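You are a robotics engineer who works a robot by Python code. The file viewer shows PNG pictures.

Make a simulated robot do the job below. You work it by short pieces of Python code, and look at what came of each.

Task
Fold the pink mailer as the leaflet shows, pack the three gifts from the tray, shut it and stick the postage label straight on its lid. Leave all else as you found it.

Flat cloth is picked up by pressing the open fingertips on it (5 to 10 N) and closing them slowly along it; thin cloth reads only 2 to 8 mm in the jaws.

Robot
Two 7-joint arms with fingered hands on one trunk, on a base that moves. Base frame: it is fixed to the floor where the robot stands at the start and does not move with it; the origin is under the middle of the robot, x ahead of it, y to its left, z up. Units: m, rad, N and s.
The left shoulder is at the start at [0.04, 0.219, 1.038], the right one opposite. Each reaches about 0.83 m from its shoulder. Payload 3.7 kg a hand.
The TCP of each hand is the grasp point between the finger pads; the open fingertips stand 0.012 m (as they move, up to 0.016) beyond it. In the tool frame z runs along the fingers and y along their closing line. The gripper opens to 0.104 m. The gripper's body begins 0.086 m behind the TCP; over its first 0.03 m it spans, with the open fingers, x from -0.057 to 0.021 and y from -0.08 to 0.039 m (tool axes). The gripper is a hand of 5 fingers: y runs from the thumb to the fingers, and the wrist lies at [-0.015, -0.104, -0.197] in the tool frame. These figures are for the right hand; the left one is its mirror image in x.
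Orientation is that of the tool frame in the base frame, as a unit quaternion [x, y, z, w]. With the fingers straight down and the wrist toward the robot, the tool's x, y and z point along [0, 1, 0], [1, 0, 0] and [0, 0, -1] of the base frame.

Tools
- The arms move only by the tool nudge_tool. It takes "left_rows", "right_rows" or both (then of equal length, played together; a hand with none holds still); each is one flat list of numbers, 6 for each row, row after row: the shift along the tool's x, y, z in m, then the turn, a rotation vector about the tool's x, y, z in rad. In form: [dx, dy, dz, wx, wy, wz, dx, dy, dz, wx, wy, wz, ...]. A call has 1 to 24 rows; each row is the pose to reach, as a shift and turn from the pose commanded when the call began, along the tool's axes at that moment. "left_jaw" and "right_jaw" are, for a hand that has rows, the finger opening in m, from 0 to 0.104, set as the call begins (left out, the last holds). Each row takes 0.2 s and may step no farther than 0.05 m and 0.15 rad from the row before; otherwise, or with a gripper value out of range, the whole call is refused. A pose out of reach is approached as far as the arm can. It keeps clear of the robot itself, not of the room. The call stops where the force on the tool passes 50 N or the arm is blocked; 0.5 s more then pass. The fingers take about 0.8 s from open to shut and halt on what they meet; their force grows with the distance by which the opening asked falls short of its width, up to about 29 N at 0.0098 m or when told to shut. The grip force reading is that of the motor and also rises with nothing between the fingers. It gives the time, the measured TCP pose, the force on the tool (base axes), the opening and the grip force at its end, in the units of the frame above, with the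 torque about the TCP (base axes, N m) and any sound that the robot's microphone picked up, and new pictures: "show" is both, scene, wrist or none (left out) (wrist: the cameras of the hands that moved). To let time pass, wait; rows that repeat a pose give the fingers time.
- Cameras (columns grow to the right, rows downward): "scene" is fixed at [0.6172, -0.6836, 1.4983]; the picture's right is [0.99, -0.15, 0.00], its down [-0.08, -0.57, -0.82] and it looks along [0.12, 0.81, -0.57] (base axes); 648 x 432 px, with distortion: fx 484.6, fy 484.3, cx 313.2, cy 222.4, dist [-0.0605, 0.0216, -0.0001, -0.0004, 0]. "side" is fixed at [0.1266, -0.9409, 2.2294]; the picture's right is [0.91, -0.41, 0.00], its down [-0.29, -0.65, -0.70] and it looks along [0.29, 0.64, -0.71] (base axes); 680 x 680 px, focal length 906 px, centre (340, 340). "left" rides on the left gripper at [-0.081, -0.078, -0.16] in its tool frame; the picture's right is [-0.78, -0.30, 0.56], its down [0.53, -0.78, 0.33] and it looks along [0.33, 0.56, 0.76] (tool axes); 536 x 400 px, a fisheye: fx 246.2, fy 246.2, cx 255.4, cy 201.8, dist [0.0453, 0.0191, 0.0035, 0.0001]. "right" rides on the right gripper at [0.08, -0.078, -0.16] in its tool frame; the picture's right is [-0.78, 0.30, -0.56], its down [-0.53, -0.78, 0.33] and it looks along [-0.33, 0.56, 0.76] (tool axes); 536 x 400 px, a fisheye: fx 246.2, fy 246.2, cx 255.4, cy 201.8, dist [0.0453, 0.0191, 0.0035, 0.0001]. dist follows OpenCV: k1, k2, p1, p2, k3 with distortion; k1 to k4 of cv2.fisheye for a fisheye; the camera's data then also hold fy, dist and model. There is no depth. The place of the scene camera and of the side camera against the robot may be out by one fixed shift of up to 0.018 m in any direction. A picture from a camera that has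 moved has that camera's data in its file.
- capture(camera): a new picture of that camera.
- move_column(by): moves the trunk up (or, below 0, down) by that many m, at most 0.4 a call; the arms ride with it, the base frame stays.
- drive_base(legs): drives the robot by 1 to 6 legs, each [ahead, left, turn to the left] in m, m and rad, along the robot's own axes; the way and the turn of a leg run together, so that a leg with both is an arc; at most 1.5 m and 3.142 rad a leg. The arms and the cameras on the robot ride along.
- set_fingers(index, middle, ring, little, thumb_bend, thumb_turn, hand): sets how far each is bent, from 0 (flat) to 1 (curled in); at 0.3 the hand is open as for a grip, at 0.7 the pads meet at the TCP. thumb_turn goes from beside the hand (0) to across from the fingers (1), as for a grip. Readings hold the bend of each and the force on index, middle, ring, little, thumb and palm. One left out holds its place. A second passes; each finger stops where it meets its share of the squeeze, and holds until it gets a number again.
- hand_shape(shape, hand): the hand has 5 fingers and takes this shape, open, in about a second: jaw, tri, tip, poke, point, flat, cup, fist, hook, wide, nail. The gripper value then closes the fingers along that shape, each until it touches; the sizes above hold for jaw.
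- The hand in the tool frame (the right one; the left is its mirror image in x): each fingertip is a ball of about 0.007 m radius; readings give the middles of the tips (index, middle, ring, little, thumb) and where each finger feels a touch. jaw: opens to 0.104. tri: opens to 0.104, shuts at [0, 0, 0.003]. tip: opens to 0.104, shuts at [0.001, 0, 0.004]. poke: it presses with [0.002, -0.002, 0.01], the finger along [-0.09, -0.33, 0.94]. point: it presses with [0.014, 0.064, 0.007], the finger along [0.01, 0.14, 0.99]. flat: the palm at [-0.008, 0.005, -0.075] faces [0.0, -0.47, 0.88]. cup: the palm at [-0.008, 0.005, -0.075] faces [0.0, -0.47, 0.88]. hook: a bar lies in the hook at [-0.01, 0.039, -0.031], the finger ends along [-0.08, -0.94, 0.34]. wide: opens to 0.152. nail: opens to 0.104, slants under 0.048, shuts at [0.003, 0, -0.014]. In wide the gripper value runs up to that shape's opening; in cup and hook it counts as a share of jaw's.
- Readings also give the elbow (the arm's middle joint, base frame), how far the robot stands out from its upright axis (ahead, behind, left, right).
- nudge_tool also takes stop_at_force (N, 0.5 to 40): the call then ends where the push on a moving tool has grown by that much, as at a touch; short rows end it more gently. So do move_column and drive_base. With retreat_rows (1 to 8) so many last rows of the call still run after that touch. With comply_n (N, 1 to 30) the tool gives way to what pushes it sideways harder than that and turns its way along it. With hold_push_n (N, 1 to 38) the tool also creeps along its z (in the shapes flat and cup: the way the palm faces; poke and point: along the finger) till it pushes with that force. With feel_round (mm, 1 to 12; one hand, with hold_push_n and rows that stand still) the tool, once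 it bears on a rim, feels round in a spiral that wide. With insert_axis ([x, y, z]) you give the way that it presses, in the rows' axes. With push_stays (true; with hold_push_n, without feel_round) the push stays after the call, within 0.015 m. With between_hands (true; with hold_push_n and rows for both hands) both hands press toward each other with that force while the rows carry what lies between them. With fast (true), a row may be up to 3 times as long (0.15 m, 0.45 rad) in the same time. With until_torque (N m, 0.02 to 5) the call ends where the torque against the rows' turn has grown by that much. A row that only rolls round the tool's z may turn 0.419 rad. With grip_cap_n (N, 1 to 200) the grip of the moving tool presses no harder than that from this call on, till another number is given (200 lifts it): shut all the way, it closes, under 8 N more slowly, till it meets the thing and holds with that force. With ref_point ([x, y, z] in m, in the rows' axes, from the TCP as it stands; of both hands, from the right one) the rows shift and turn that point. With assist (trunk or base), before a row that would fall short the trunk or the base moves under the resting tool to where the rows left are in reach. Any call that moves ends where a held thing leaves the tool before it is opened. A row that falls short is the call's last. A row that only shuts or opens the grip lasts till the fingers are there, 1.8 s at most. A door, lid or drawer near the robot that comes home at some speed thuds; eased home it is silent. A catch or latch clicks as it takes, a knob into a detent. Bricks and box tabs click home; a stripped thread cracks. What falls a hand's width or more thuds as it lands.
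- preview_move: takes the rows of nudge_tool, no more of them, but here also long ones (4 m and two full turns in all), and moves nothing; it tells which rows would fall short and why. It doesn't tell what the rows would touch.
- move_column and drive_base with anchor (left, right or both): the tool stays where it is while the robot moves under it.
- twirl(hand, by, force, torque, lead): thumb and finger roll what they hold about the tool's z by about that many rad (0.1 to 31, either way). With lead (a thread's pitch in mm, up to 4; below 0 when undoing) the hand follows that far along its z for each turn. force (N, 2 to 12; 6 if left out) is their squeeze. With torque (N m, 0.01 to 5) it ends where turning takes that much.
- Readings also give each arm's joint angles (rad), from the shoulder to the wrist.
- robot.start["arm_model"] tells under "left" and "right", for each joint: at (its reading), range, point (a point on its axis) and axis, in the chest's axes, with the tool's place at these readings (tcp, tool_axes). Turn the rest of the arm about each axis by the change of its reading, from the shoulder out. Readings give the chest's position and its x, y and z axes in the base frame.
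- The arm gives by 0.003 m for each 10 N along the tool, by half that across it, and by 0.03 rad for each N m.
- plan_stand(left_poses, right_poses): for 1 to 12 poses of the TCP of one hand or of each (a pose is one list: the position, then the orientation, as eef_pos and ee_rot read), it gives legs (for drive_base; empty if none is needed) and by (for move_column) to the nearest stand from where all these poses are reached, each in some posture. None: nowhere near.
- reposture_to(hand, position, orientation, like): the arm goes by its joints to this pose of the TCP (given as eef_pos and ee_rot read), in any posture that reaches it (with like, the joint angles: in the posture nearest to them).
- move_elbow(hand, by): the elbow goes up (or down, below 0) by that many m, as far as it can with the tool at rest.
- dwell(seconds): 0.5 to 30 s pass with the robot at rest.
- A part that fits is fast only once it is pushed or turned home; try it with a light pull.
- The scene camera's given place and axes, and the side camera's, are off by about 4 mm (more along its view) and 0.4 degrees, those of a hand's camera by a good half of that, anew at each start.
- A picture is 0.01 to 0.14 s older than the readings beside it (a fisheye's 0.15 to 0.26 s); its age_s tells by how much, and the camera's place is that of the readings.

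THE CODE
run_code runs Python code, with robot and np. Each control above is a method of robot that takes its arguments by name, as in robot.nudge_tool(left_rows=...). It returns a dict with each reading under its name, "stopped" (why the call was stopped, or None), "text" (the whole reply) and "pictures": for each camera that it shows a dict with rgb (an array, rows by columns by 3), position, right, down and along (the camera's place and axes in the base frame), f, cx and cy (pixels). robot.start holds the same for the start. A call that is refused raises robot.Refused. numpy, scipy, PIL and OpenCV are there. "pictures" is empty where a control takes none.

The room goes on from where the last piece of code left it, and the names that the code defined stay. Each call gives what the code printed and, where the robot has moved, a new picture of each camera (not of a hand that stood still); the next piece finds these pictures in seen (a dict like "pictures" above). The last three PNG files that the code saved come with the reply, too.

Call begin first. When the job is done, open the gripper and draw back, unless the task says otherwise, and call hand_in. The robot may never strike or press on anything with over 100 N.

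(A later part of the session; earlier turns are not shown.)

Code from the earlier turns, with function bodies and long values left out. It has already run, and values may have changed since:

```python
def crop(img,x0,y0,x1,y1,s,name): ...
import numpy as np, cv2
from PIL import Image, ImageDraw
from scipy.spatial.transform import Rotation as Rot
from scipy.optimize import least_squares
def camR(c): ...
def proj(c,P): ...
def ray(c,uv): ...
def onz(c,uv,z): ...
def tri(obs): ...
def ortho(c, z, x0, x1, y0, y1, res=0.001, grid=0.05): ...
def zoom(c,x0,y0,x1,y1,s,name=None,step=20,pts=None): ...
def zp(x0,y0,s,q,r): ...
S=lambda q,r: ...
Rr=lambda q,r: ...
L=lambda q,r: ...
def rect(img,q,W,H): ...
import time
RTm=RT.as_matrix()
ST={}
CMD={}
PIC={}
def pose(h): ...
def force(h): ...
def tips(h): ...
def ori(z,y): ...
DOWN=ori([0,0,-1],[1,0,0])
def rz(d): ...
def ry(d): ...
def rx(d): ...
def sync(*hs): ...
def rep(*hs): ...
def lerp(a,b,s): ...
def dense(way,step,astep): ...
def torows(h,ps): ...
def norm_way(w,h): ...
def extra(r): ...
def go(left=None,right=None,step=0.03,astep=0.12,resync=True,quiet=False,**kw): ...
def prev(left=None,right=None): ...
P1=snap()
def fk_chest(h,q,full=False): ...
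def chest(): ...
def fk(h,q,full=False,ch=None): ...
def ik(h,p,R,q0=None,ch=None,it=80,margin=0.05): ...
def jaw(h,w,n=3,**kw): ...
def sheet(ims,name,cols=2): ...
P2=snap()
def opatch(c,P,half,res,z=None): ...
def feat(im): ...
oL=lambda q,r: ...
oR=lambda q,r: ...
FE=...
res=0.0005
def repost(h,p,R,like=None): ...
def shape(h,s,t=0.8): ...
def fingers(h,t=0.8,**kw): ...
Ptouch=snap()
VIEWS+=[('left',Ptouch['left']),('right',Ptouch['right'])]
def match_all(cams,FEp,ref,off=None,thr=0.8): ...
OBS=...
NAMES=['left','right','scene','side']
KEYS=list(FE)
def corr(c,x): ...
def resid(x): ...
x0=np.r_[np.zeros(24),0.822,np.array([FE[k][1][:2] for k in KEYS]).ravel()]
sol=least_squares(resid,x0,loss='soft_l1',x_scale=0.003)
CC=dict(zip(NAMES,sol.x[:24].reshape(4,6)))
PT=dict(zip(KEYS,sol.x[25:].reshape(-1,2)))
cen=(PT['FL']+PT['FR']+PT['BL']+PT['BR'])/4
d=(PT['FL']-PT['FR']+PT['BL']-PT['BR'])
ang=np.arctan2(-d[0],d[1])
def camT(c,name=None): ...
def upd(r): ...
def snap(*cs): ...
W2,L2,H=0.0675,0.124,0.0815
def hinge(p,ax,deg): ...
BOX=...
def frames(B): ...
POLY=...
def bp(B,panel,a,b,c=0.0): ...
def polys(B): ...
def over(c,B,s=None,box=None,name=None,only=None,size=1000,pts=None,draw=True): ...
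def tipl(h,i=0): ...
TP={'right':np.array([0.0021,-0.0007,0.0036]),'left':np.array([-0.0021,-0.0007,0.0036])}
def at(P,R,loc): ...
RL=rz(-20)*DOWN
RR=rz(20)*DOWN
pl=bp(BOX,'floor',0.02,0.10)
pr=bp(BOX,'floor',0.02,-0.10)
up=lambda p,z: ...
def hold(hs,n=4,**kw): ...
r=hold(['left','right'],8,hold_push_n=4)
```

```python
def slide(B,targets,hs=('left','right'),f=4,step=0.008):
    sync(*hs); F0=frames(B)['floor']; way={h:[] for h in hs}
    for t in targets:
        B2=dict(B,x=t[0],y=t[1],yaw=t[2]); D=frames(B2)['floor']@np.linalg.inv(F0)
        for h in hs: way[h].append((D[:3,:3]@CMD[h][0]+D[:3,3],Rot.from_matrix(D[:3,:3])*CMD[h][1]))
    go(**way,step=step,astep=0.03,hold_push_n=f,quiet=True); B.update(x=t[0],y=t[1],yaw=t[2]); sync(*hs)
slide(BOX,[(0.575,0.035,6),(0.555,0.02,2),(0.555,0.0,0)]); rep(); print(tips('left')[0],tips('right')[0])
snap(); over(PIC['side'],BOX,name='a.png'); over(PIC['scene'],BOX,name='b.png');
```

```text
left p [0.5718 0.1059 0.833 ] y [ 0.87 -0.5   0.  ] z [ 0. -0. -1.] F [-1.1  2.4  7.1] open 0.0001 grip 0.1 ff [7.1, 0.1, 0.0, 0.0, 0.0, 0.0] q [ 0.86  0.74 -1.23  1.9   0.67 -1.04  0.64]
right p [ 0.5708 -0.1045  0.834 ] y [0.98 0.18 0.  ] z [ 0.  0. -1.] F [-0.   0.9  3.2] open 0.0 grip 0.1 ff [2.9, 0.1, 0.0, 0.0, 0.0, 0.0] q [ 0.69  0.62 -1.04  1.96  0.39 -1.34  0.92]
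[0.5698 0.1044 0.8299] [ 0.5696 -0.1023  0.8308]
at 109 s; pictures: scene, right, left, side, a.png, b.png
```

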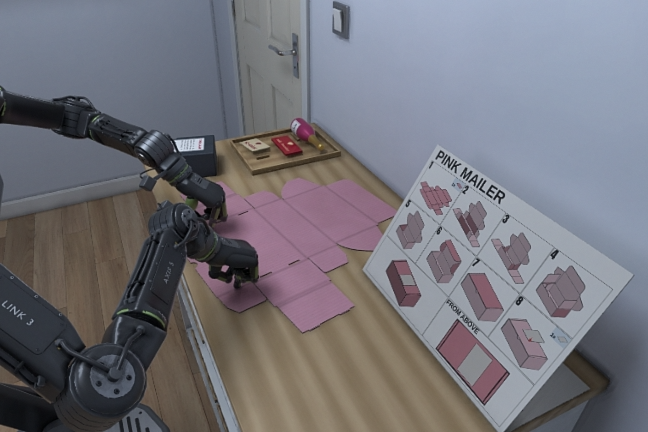

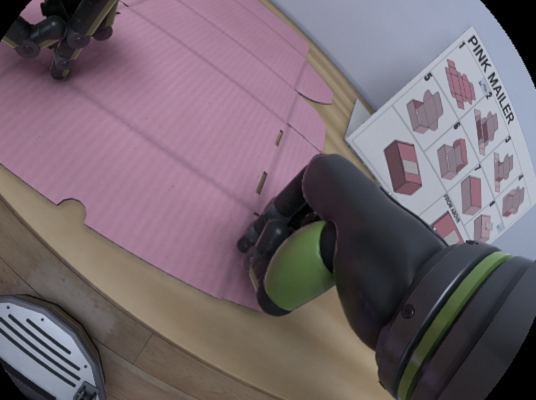

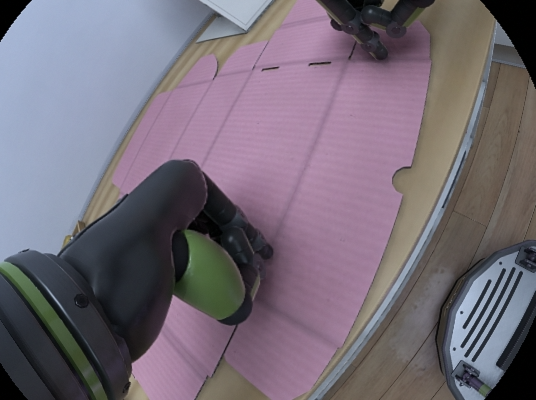

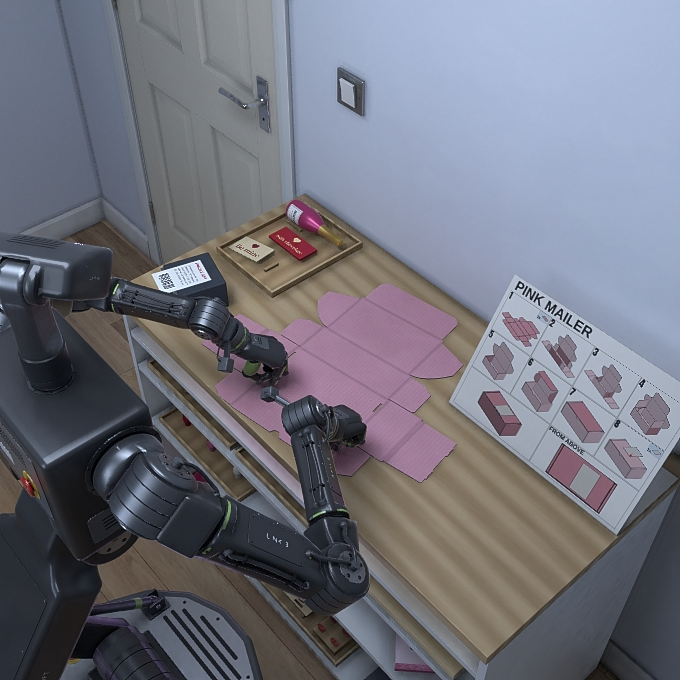

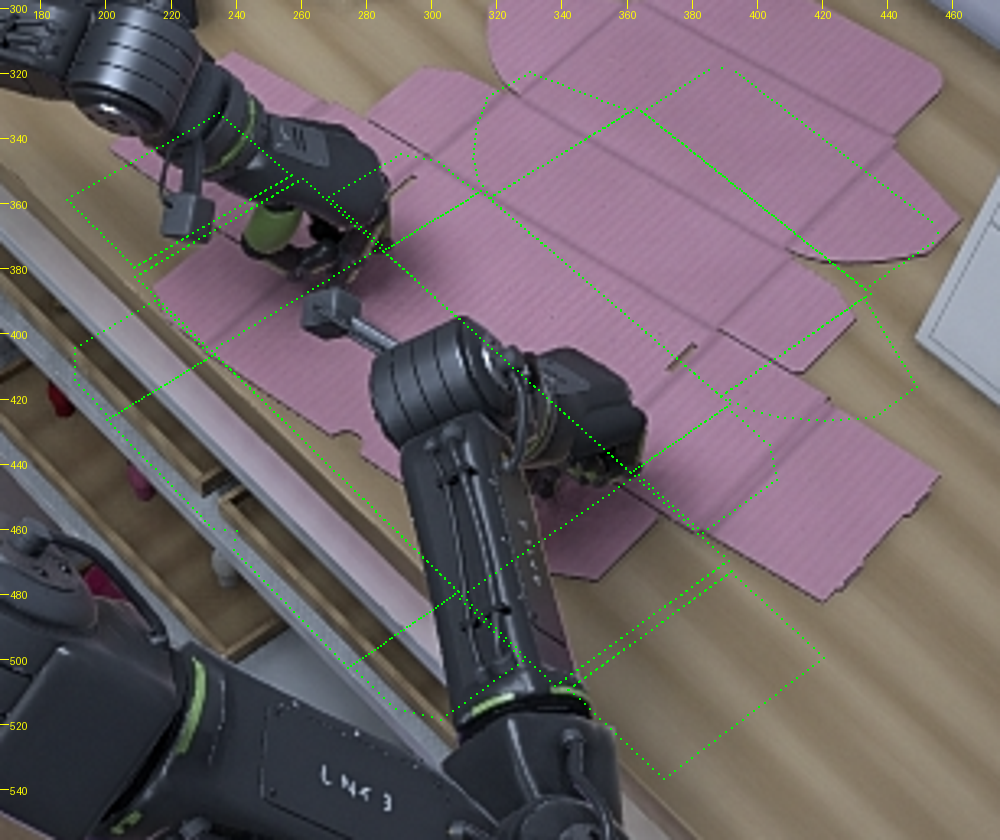

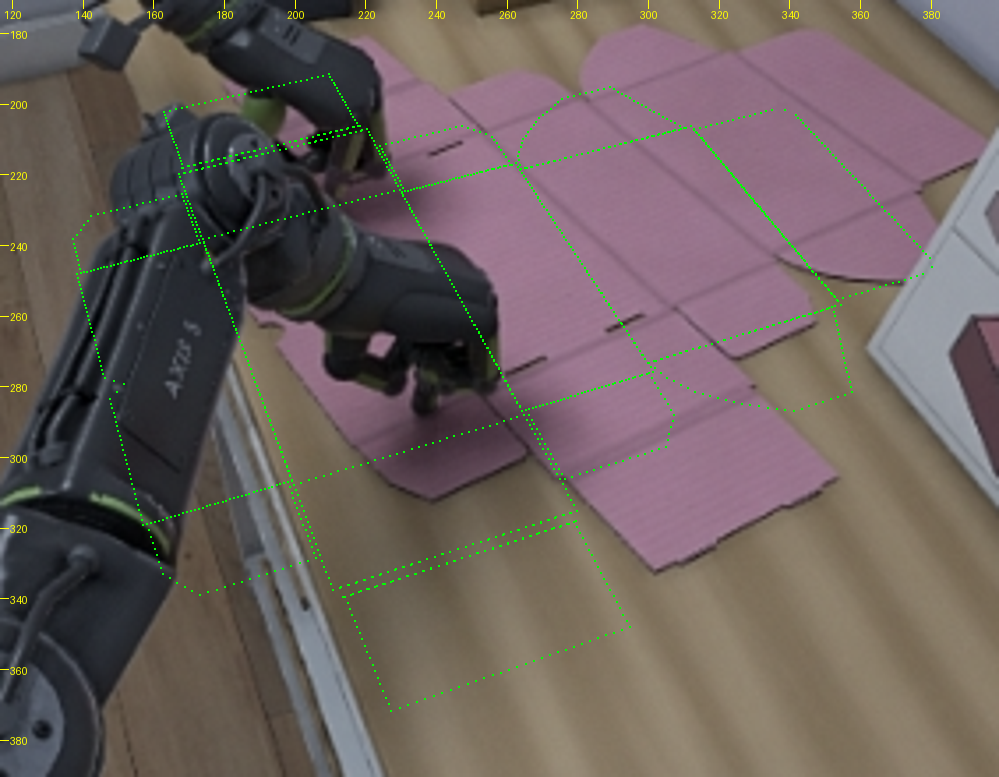

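```python
BOX.update(x=0.6515,y=0.0351,yaw=10.06)
sync(); go(left=CMD['left'][0]+[0,0,0.06],right=CMD['right'][0]+[0,0,0.06],quiet=True)
shape('left','point',0); shape('right','point',1.5); print(ST['left_fingertips'],ST['right_fingertips'])
def pitch(yaw,p): return rz(yaw)*ry(-p)*DOWN   # p>0: fingers lean forward
RL=pitch(-20,25); RR=pitch(20,25)
pl=bp(BOX,'floor',0.03,0.10); pr=bp(BOX,'floor',0.03,-0.10)
go(left=[at(up(pl,0.89),RL,tipl('left')),at(up(pl,0.838),RL,tipl('left'))],right=[at(up(pr,0.89),RR,tipl('right')),at(up(pr,0.838),RR,tipl('right'))],quiet=True)
r=hold(['left','right'],8,hold_push_n=4); rep(); print(tips('left')[0],tips('right')[0])
B2=dict(BOX); slide(B2,[(0.63,0.035,10.06)],step=0.004); rep(); print(tips('left')[0],tips('right')[0])
snap(); over(PIC['side'],B2,name='a.png');
```

```text
STOPPED: stopped in row 5 (left hand): the force on the tool passed its limit at 54 N (the readings are from after the stop); the commanded pose is now the measured one | left joints allow a turn about the tool's z of: [3.316, -2.443] | right joints allow a turn about the tool's z of: [1.047, -3.491] | stops so far: 1, the hardest at 54 N | stopped in row 5 (left hand): the force on the tool passed its limit at 54 N (the readings are from after the stop); the commanded pose is now the measured one
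[[-0.0126, 0.0578, 0.0031], [0.0101, -0.0076, -0.057], [0.0252, -0.01, -0.0619], [0.0372, -0.0102, -0.0664], [-0.0179, 0.0312, -0.0276]] [[0.0139, 0.063, 0.0018], [-0.0098, -0.0067, -0.0578], [-0.0245, -0.0103, -0.0621], [-0.0369, -0.0087, -0.0662], [0.0183, 0.0309, -0.0265]]
left p [0.6214 0.1689 0.8049] y [ 0.85 -0.31  0.42] z [ 0.4  -0.15 -0.91] F [ 0.1  0.4 -0.2] open 0.0001 grip 0.0 ff [0.3, 0.0, 0.1, 0.0, 0.0, 0.1] q [ 0.44  0.82 -0.95  1.82  0.   -0.56  0.97]
right p [ 0.6501 -0.093   0.8016] y [0.85 0.31 0.42] z [ 0.4   0.14 -0.91] F [-1.  -0.5  3.5] open 0.0961 grip 0.0 ff [0.5, 0.0, 0.0, 0.0, 3.6, 0.0] q [ 0.54  0.6  -1.02  1.7  -0.05 -0.67  0.96]
[0.6698 0.1356 0.8304] [ 0.6998 -0.0604  0.8293]
left p [0.6045 0.1657 0.8007] y [ 0.85 -0.31  0.43] z [ 0.4  -0.15 -0.9 ] F [ 2.8 -0.4  6.4] open 0.0001 grip 0.1 ff [1.7, 0.0, 0.1, 0.0, 5.1, 0.0] q [ 0.38  0.83 -0.93  1.86 -0.05 -0.56  0.99]
right p [ 0.6335 -0.0911  0.8019] y [0.85 0.3  0.43] z [ 0.41  0.15 -0.9 ] F [3.5 0.6 9. ] open 0.0 grip 0.1 ff [1.0, 0.0, 0.0, 0.1, 8.0, 0.0] q [ 0.49  0.61 -1.    1.76 -0.1  -0.7   0.98]
[0.6543 0.1338 0.8276] [ 0.6838 -0.0589  0.8291]
at 120 s; hardest force stop 54 N; pictures: scene, right, left, side, a.png
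```

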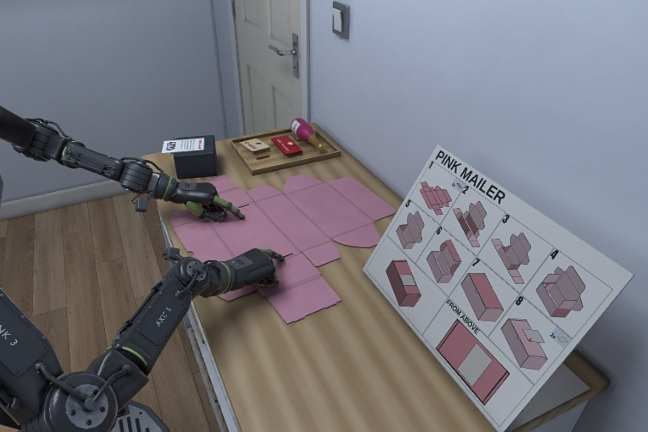

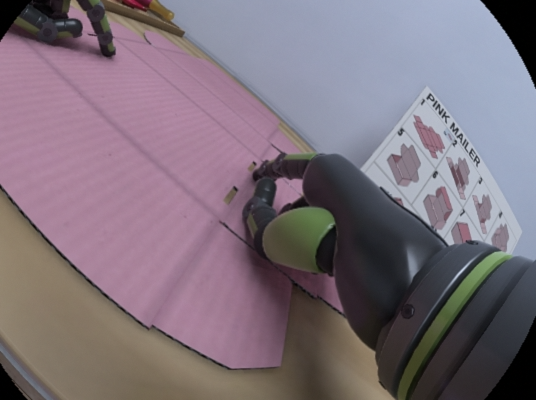

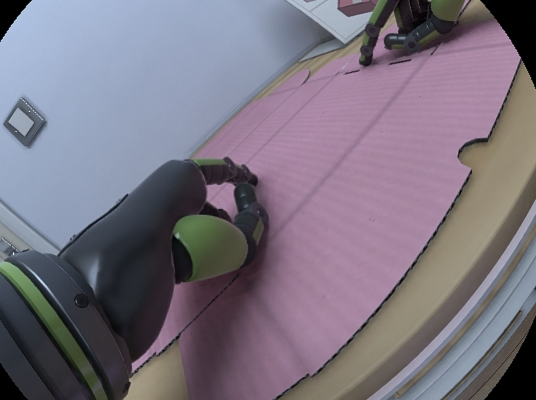

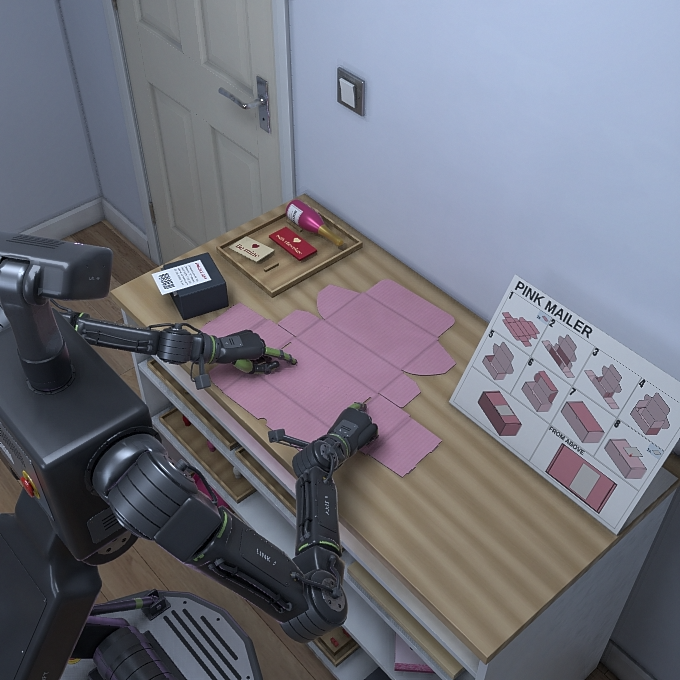

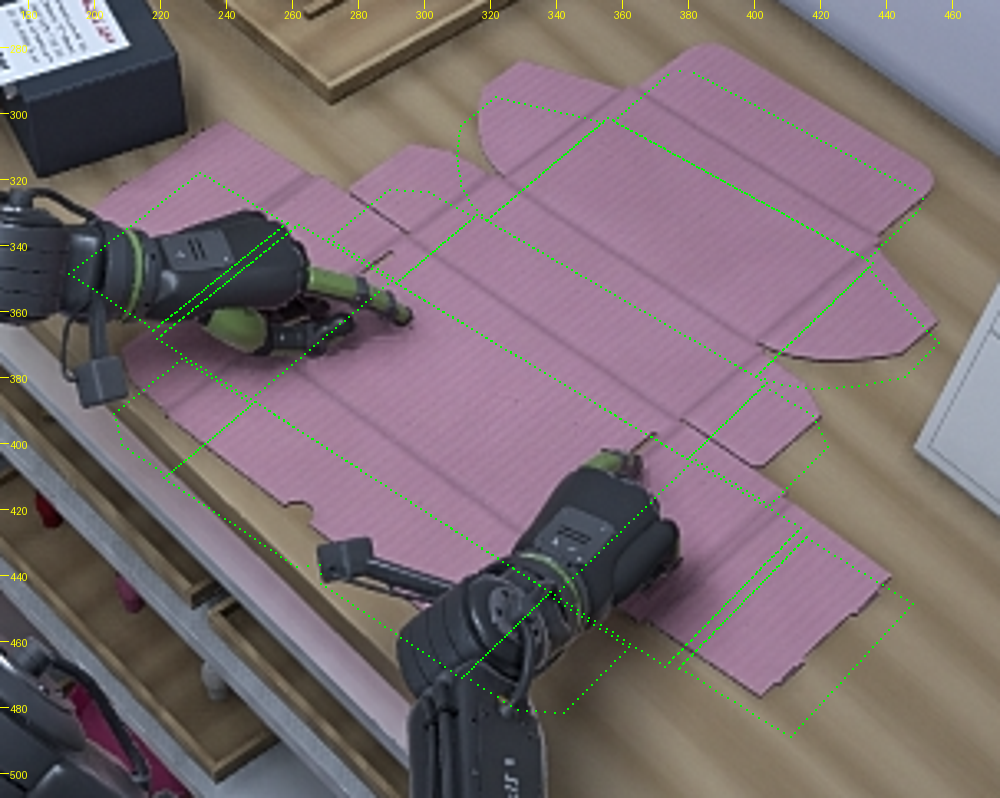

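```python
sync(); go(left=CMD['left'][0]+[0,0,0.12],right=CMD['right'][0]+[0,0,0.12],quiet=True)
shape('left','jaw',0); shape('right','jaw',1.0)
go(left=([0.56,0.20,1.02],pitch(-20,0)),right=([0.56,-0.2,1.02],pitch(20,0)),quiet=True); upd(robot.dwell(seconds=0.5)); snap()
from scipy.optimize import minimize
def masks(c):
    f=cv2.GaussianBlur(c['rgb'].astype(np.float32),(0,0),0.6)+4; r,g,b=f[...,0],f[...,1],f[...,2]
    pk=np.clip(((r+b)/2/g-1.06)/0.10,0,1)*(r>b*0.93)*(r>45)
    wood=(r>g*1.05)&(g>b*1.08)&(g>60); wall=(b>r*0.98)&(g>105)&(g>r*0.97)
    known=((pk>0.05)|wood|wall).astype(np.float32)
    return pk.astype(np.float32),known
def dens(v,n=6):
    t=np.linspace(0,1,n,endpoint=False)[None,:,None]; return (v[:,None]+(np.roll(v,-1,0)-v)[:,None]*t).reshape(-1,3)
def render(c,B,ss=2):
    Hh,Ww=c['rgb'].shape[:2]; im=np.zeros((Hh*ss,Ww*ss),np.uint8)
    for k,v in polys(B).items():
        uv=proj(c,dens(v,8 if c.get('model')=='fisheye' else 1)); uv=np.clip(uv,-2000,2000)
        cv2.fillPoly(im,[np.round(((uv+0.5)*ss-0.5)*16).astype(np.int32)],255,cv2.LINE_AA,4)
    return cv2.resize(im,(Ww,Hh),interpolation=cv2.INTER_AREA).astype(np.float32)/255
SC={'x':0.004,'y':0.004,'z':0.002,'yaw':1.5}
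def fit(B,keys,cams=('scene','side','left','right'),grow=25):
    cs=[PIC[n] if isinstance(n,str) else n for n in cams]; ms=[]
    for c in cs:
        pk,kn=masks(c); near=cv2.dilate((render(c,B)>0).astype(np.uint8),np.ones((2*grow+1,2*grow+1),np.uint8)); ms.append((pk,kn*near))
    sc=np.array([SC.get(k,5.0) for k in keys]); x0=np.array([B[k] for k in keys],float)
    def cost(x):
        B2=dict(B,**dict(zip(keys,x0+x*sc))); return sum(float((np.abs(render(c,B2)-pk)*w).sum()) for c,(pk,w) in zip(cs,ms))
    s=minimize(cost,np.zeros(len(keys)),method='Nelder-Mead',options=dict(initial_simplex=np.vstack([np.zeros(len(keys)),2*np.eye(len(keys))]),xatol=0.03,fatol=1,maxfev=120*len(keys)))
    B.update({k:float(v) for k,v in zip(keys,x0+s.x*sc)}); print({k:round(B[k],4) for k in keys},round(cost(np.zeros(len(keys)))),'->',round(s.fun))
def show(B=None,cams=('side','scene','left','right'),name='a.png',size=700,**kw):
    sheet([over(PIC[n],B or BOX,size=size,**kw) for n in cams],name)
BOX.update(x=0.64,y=0.06,yaw=5); t=time.time(); fit(BOX,['x','y','yaw']); print(time.time()-t); show()
```

```text
STOPPED: stopped in row 7 (left hand): the force on the tool passed its limit at 52 N (the readings are from after the stop); the commanded pose is now the measured one | left joints allow a turn about the tool's z of: [5.061, -3.316] | right joints allow a turn about the tool's z of: [0.698, -3.665] | stops so far: 2, the hardest at 54 N | stopped in row 7 (left hand): the force on the tool passed its limit at 52 N (the readings are from after the stop); the commanded pose is now the measured one
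short left [ 0.0049 -0.0024 -0.0107]
{'x': 0.6448, 'y': 0.0647, 'yaw': 5.4206} 9610 -> 4804
1.3235564231872559
at 130 s; hardest force stop 52 N; pictures: scene, right, left, side, a.png
```

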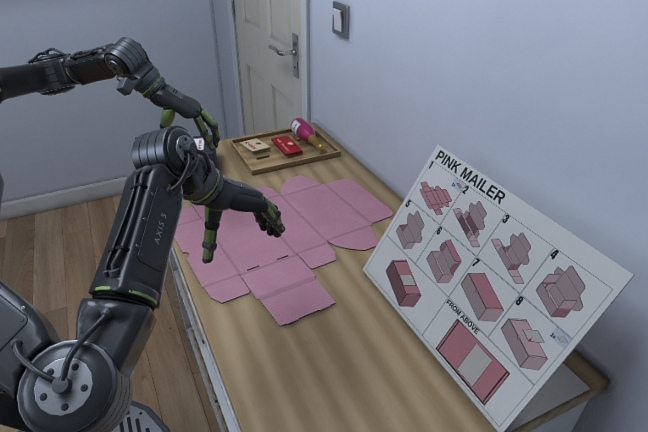

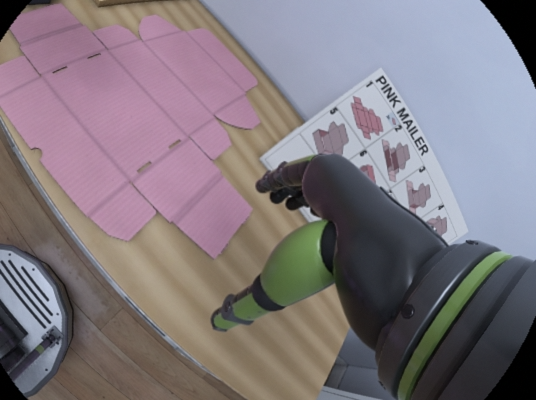

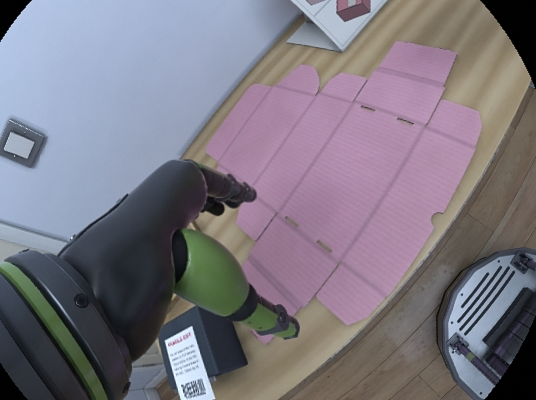

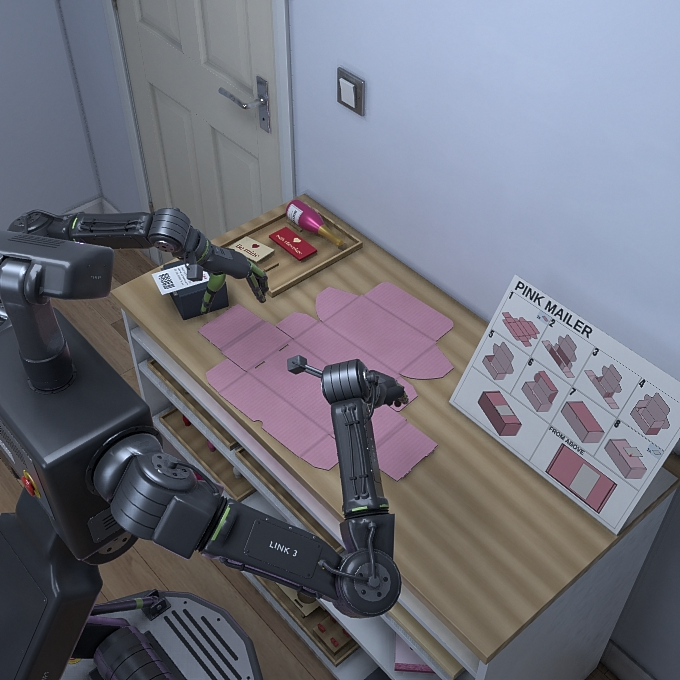

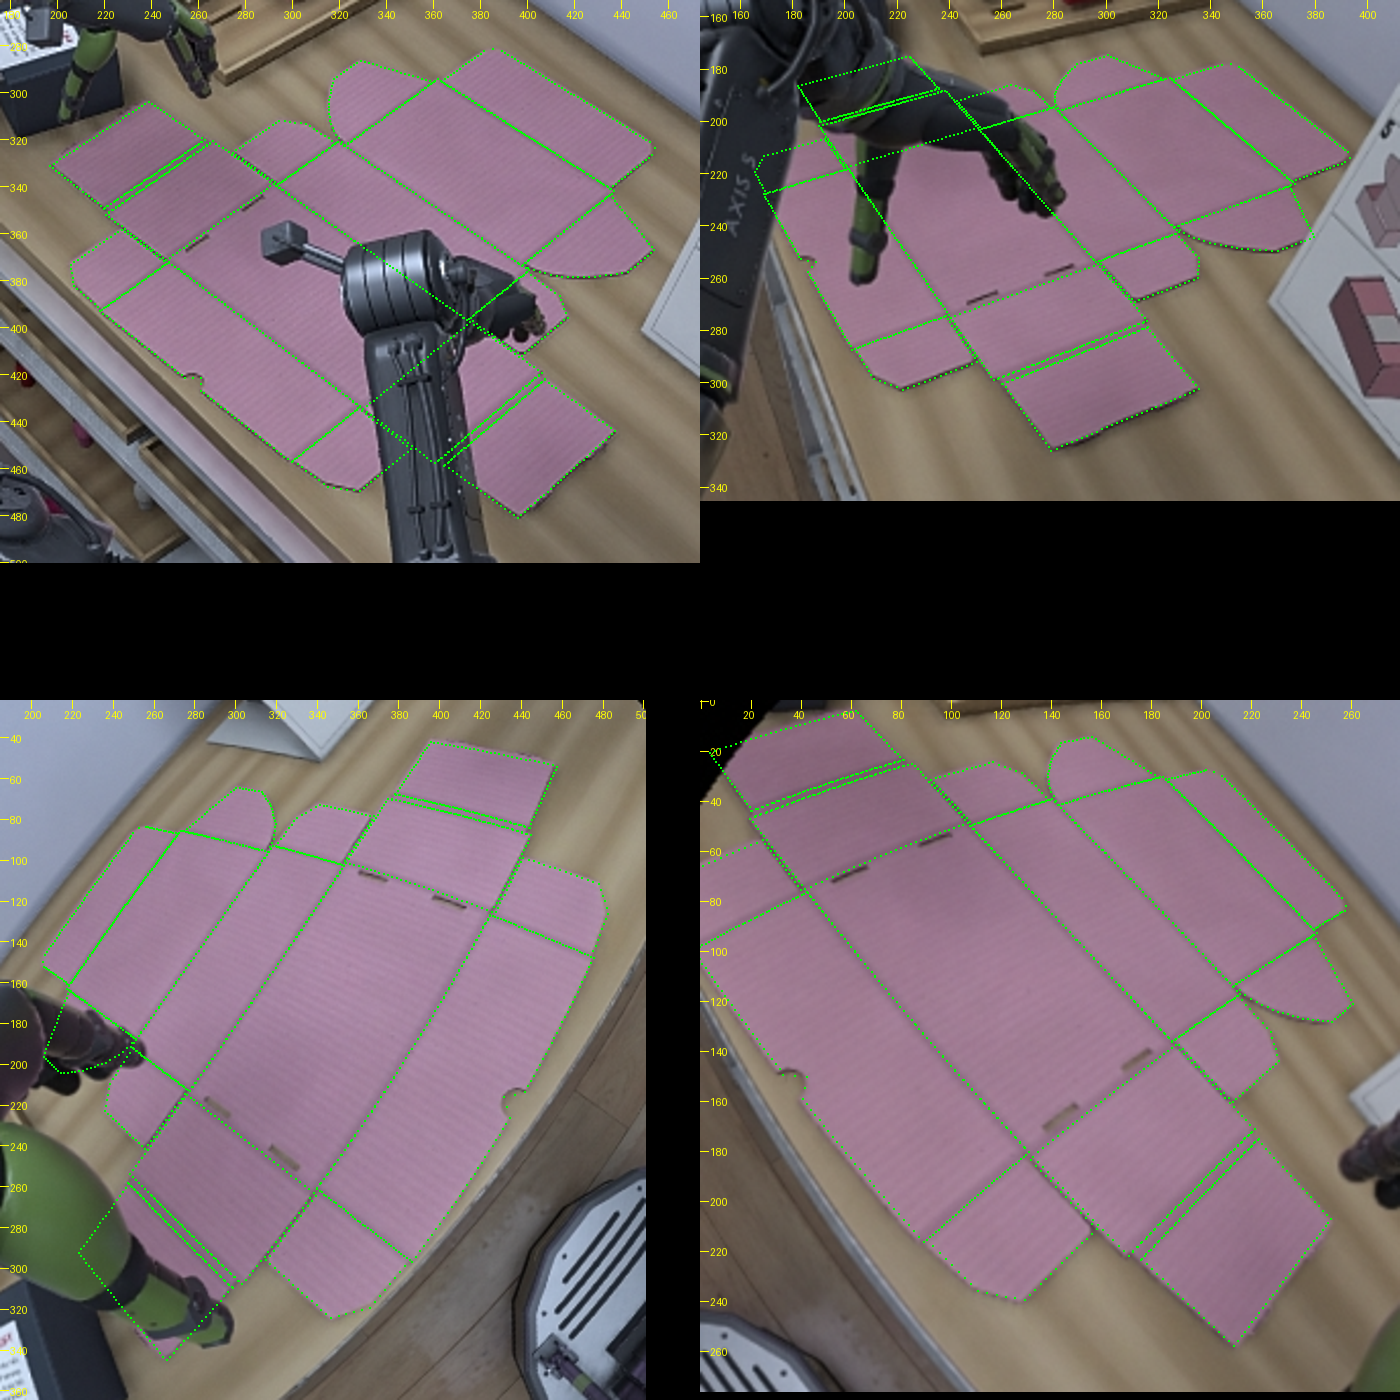

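```python
def norm_way(w,h):
    if isinstance(w,tuple) or isinstance(w,np.ndarray) and w.ndim==1 or (isinstance(w,list) and np.isscalar(w[0])): w=[w]
    out=[]; R=CMD[h][1]
    for a in w:
        if isinstance(a,tuple):
            assert len(a)==2 and isinstance(a[1],Rot); R=a[1]; p=np.array(a[0],float)
        else: p=np.array(a,float)
        assert p.shape==(3,) and 0.2<p[0]<1.02 and -0.6<p[1]<0.7 and 0.72<p[2]<1.4,p
        out.append((p,R))
    return out
def rel(h,d): return (CMD[h][0]+np.array(d,float),CMD[h][1])
print(norm_way(CMD['left'][0]+[0,0,0.1],'left')[0][0],norm_way([0.5,0.1,1.0],'left')[0][0])
sheet([zoom(P1['side'],130,185,380,330,3),zoom(PIC['side'],130,185,380,330,3)],'a.png',1)
rep()
```

```text
[0.5649 0.1976 1.1093] [0.5 0.1 1. ]
left p [0.5649 0.1977 1.0093] y [ 0.94 -0.34 -0.02] z [-0.02  0.01 -1.  ] F [-0.2 -1.1 -0.1] open 0.0977 grip 0.1 ff [0.0, 0.0, 0.0, 0.1, 0.1, 0.0] q [ 1.16  1.01 -1.02  2.12  1.09 -1.35  0.68]
right p [ 0.5595 -0.2009  1.0155] y [ 0.94  0.34 -0.02] z [-0.01 -0.02 -1.  ] F [-0.2 -0.9 -0.2] open 0.1007 grip 0.1 ff [0.1, 0.0, 0.0, 0.0, 0.0, 0.1] q [ 0.91  0.9  -0.68  2.15  1.   -1.55  0.58]
at 130 s; pictures: a.png
```

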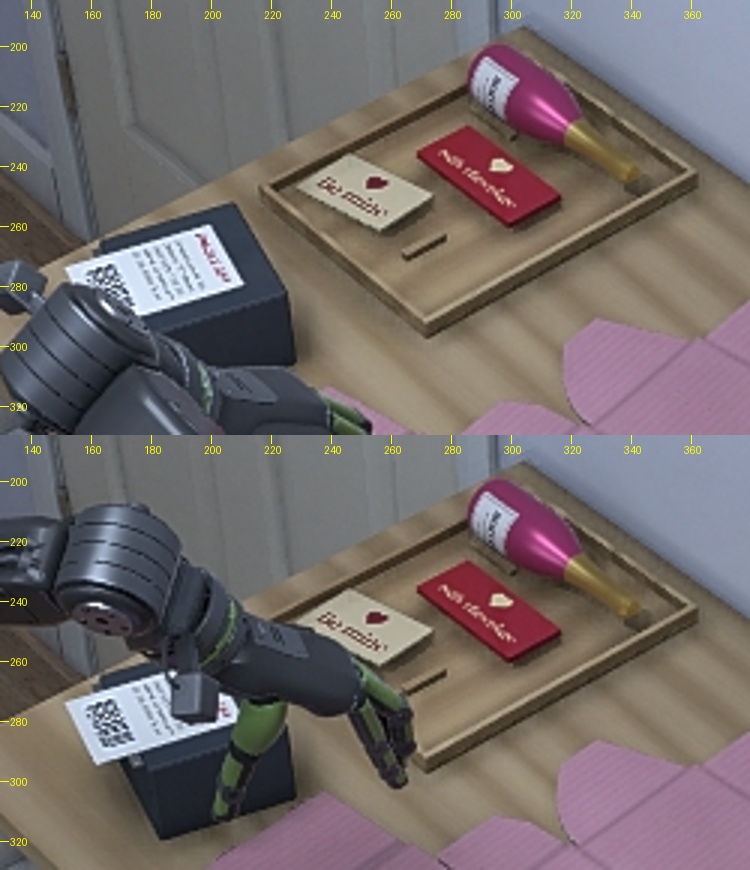

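```python
RL=pitch(-10,0); RR=pitch(20,0)
pl=bp(BOX,'floor',0.04,0.11); pr=bp(BOX,'floor',0.04,-0.11)
go(left=[(up(pl,0.90),RL),(up(pl,0.848),RL)],right=[(up(pr,0.90),RR),(up(pr,0.848),RR)],quiet=True,left_jaw=0.104,right_jaw=0.104); rep()
r=hold(['left','right'],10,hold_push_n=4); rep(); print(tips('left'),tips('right'))
B2=dict(BOX); slide(B2,[(0.62,0.05,4)],step=0.004); rep()
snap(); fit(BOX,['x','y','yaw'])
```

```text
left p [0.6721 0.1779 0.8461] y [ 0.98 -0.18 -0.  ] z [-0.  0. -1.] F [ 0.3 -1.9 -0.6] open 0.0977 grip 0.0 ff [0.0, 0.1, 0.0, 0.1, 0.0, 0.1] q [ 0.96  0.7  -1.18  1.6   0.7  -1.05  0.74]
right p [ 0.6941 -0.0394  0.844 ] y [0.94 0.34 0.  ] z [ 0.  0. -1.] F [-0.1  0.   0.4] open 0.1007 grip 0.1 ff [0.0, 0.1, 0.0, 0.0, 0.0, 0.0] q [ 0.91  0.3  -1.    1.36  0.57 -1.14  0.53]
left p [0.673  0.1775 0.8338] y [ 0.98 -0.18  0.01] z [ 0.01 -0.   -1.  ] F [-1.2  1.8  4.3] open 0.0977 grip 0.2 ff [0.1, 4.3, 0.1, 0.0, 0.1, 0.0] q [ 0.94  0.69 -1.18  1.58  0.67 -1.02  0.75]
right p [ 0.6938 -0.0409  0.8331] y [0.94 0.34 0.01] z [ 0.01  0.   -1.  ] F [-0.7 -0.9  5. ] open 0.1011 grip 0.0 ff [0.1, 4.4, 0.0, 0.1, 0.1, 0.1] q [ 0.89  0.29 -1.01  1.35  0.55 -1.11  0.53]
[[0.7262 0.1616 0.8298]
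 [0.7327 0.1775 0.8303]
 [0.7371 0.1943 0.8345]
 [0.737  0.2102 0.853 ]
 [0.6146 0.1886 0.8329]] [[ 0.7462 -0.0158  0.8314]
 [ 0.7531 -0.0313  0.8294]
 [ 0.7596 -0.0473  0.8328]
 [ 0.7611 -0.063   0.8513]
 [ 0.6392 -0.061   0.8311]]
left p [0.6509 0.163  0.8337] y [ 0.98 -0.19  0.01] z [ 0.01  0.   -1.  ] F [2.  0.9 4.2] open 0.0978 grip 0.0 ff [0.0, 5.1, 0.0, 0.0, 0.0, 0.1] q [ 0.92  0.7  -1.18  1.67  0.62 -1.06  0.8 ]
right p [ 0.6686 -0.0553  0.8337] y [0.95 0.32 0.01] z [ 0.01  0.01 -1.  ] F [1.6 1.2 4.2] open 0.1011 grip 0.1 ff [0.1, 4.7, 0.0, 0.0, 0.0, 0.0] q [ 0.83  0.37 -1.    1.5   0.51 -1.16  0.6 ]
{'x': 0.6439, 'y': 0.0639, 'yaw': 5.4232} 9624 -> 9518
at 140 s; pictures: scene, right, left, side
```

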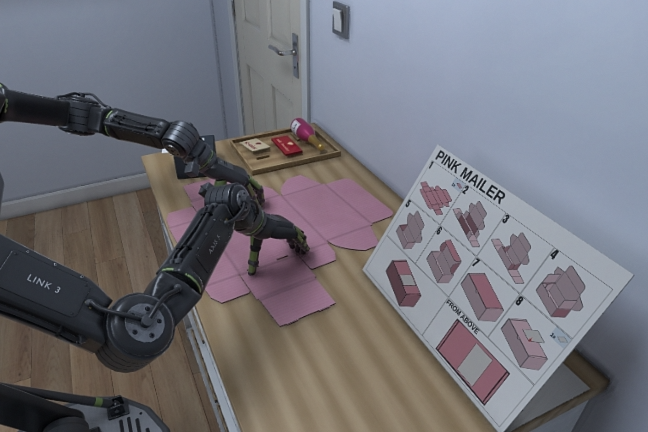

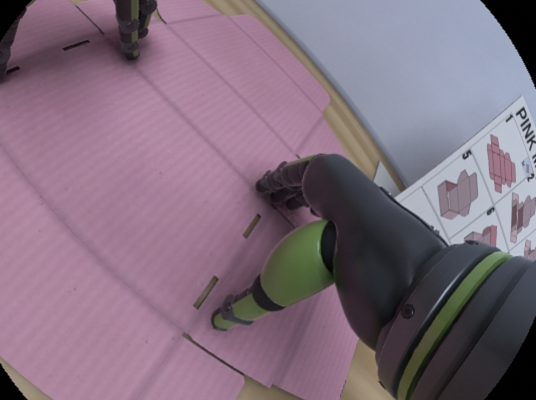

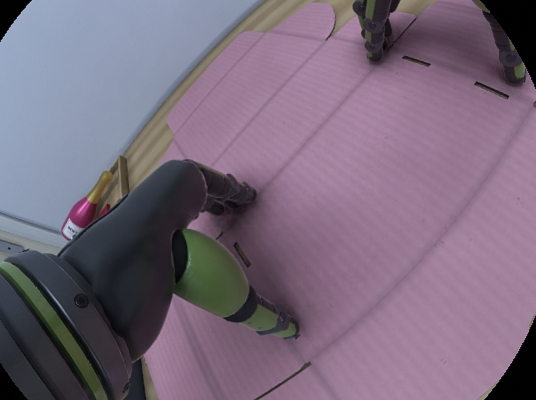

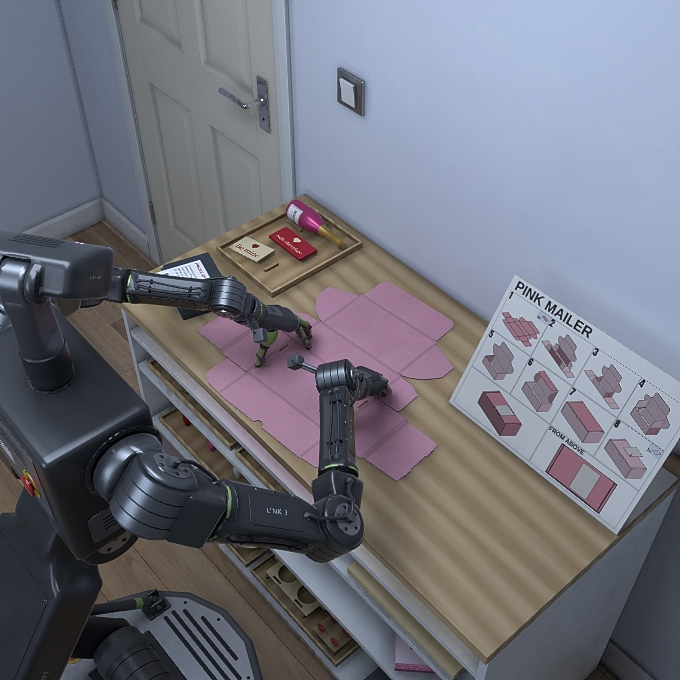

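```python
sync(); go(left=rel('left',[0,0,0.06]),right=rel('right',[0,0,0.06]),quiet=True)
for h in ('left','right'): fingers(h,0,index=0,middle=0,ring=0,little=0)
upd(robot.dwell(seconds=1.0)); print(ST['left_fingertips'],ST['right_fingertips'])
RL=pitch(-10,-12); RR=pitch(20,-12)
pl=bp(BOX,'floor',0.05,0.10); pr=bp(BOX,'floor',0.05,-0.10)
go(left=[at(up(pl,0.89),RL,tipl('left',1)),at(up(pl,0.845),RL,tipl('left',1))],right=[at(up(pr,0.89),RR,tipl('right',1)),at(up(pr,0.845),RR,tipl('right',1))],quiet=True); print(tips('left')[:,2],tips('right')[:,2])
r=hold(['left','right'],12,hold_push_n=3); rep(); print(tips('left')[:,2],tips('right')[:,2])
B2=dict(BOX); slide(B2,[(0.62,0.05,4)],step=0.004,f=3); rep()
snap(); fit(BOX,['x','y','yaw'])
```

```text
[[-0.0121, 0.0931, -0.0206], [0.0105, 0.1059, -0.0194], [0.033, 0.0977, -0.0244], [0.0525, 0.0763, -0.0369], [-0.0002, -0.0594, 0.0009]] [[0.0126, 0.0964, -0.0246], [-0.0111, 0.1057, -0.0199], [-0.0332, 0.097, -0.0237], [-0.0523, 0.0751, -0.0346], [0.0009, -0.0594, 0.0014]]
[0.8559 0.8486 0.8552 0.8717 0.8623] [0.8544 0.8465 0.8521 0.8696 0.8589]
left p [0.5736 0.1766 0.8366] y [ 0.96 -0.17 -0.2 ] z [-0.2   0.04 -0.98] F [0.1 1.2 0.3] open 0.1428 grip 0.0 ff [0.1, 0.0, 0.0, 0.1, 0.1, 0.0] q [ 0.91  0.8  -1.19  1.86  0.79 -1.28  0.83]
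right p [ 0.5944 -0.0558  0.8332] y [ 0.92  0.33 -0.21] z [-0.19 -0.08 -0.98] F [-0.   0.6 -0.5] open 0.145 grip 0.0 ff [0.1, 0.1, 0.1, 0.1, 0.0, 0.0] q [ 0.83  0.39 -1.02  1.66  0.63 -1.44  0.64]
[0.8414 0.8341 0.8407 0.8572 0.8478] [0.8389 0.8309 0.8366 0.8541 0.8441]
left p [0.5514 0.1651 0.8293] y [ 0.96 -0.19 -0.18] z [-0.18  0.04 -0.98] F [0.8 0.1 4. ] open 0.1428 grip 1.9 ff [0.1, 3.4, 0.0, 0.0, 0.0, 0.0] q [ 0.87  0.81 -1.2   1.94  0.73 -1.28  0.89]
right p [ 0.5674 -0.07    0.8288] y [ 0.93  0.31 -0.2 ] z [-0.19 -0.07 -0.98] F [ 0.2 -0.4 -0.3] open 0.145 grip 0.3 ff [0.1, 0.9, 0.1, 0.0, 0.1, 0.0] q [ 0.77  0.46 -1.02  1.78  0.6  -1.46  0.7 ]
{'x': 0.643, 'y': 0.0641, 'yaw': 5.3991} 6075 -> 5450
at 153 s; pictures: scene, right, left, side
```

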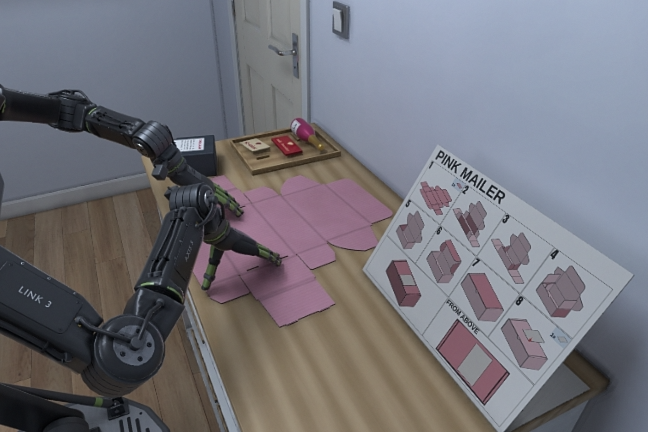

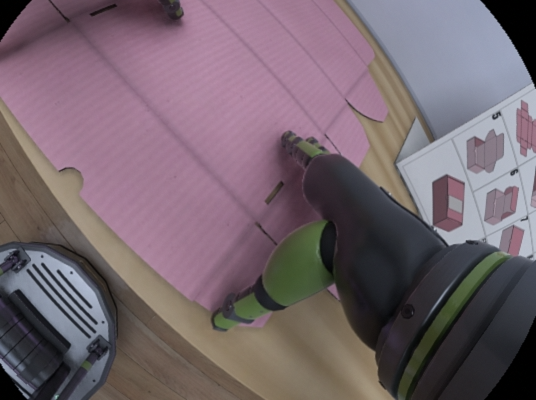

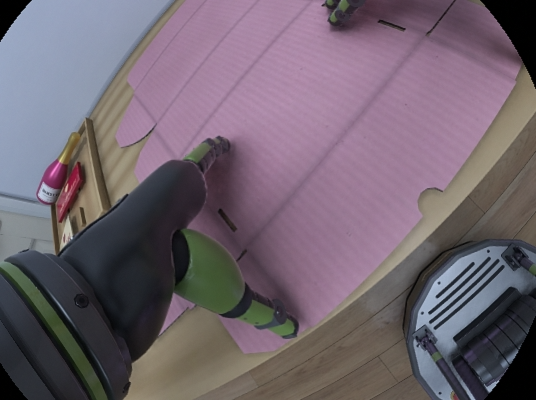

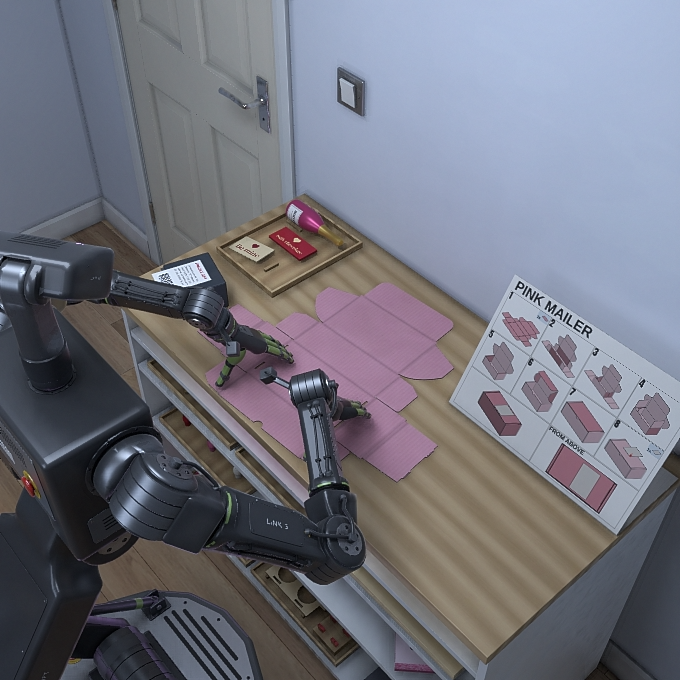

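```python
r=hold(['left','right'],8,hold_push_n=7); rep()
for i in range(3):
    B2=dict(BOX); slide(B2,[(BOX['x']-0.008,BOX['y'],BOX['yaw'])],step=0.002,f=7); print(force('left'),force('right'),ST['left_finger forces'],ST['right_finger forces'])
    snap(); fit(BOX,['x','y','yaw'])
print([l for l in ST['text'].split('\n') if 'touch' in l])
```

```text
left p [0.5504 0.1656 0.823 ] y [ 0.96 -0.19 -0.19] z [-0.19  0.04 -0.98] F [-0.4 -0.4  1.8] open 0.1429 grip 1.2 ff [0.5, 0.5, 0.8, 0.0, 0.0, 0.0] q [ 0.86  0.8  -1.21  1.93  0.72 -1.27  0.88]
right p [ 0.5681 -0.0692  0.8263] y [ 0.94  0.31 -0.17] z [-0.16 -0.06 -0.99] F [ 0.8 -1.1  8.2] open 0.145 grip 4.6 ff [0.0, 8.6, 0.0, 0.0, 0.0, 0.1] q [ 0.75  0.47 -1.02  1.79  0.57 -1.42  0.71]
[ 1.0797 -1.9885  9.8   ] [-0.0745 -0.6037  8.1   ] [0.1, 10.0, 0.0, 0.0, 0.0, 0.0] [0.0, 8.3, 0.0, 0.0, 0.0, 0.1]
{'x': 0.6413, 'y': 0.0642, 'yaw': 5.055} 6857 -> 5394
[ 1.7118 -1.9672  6.8   ] [ 1.8999 -0.98    7.6   ] [0.0, 6.3, 0.0, 0.1, 0.0, 0.0] [0.0, 7.5, 0.0, 0.1, 0.1, 0.0]
{'x': 0.6389, 'y': 0.0634, 'yaw': 4.9615} 7175 -> 5349
[0.7137 1.353  2.3   ] [ 0.1031 -2.1165  5.3   ] [0.7, 0.1, 1.0, 0.0, 0.1, 0.0] [0.0, 4.2, 0.2, 0.0, 0.0, 0.0]
{'x': 0.6377, 'y': 0.0626, 'yaw': 5.3423} 5842 -> 5180
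['left_touch: [[-0.0119, 0.0982, -0.0194], -, [0.033, 0.099, -0.0196], -, -]', 'right_touch: [-, [-0.0077, 0.1103, -0.0201], -, -, -]']
at 159 s; pictures: scene, right, left, side
```

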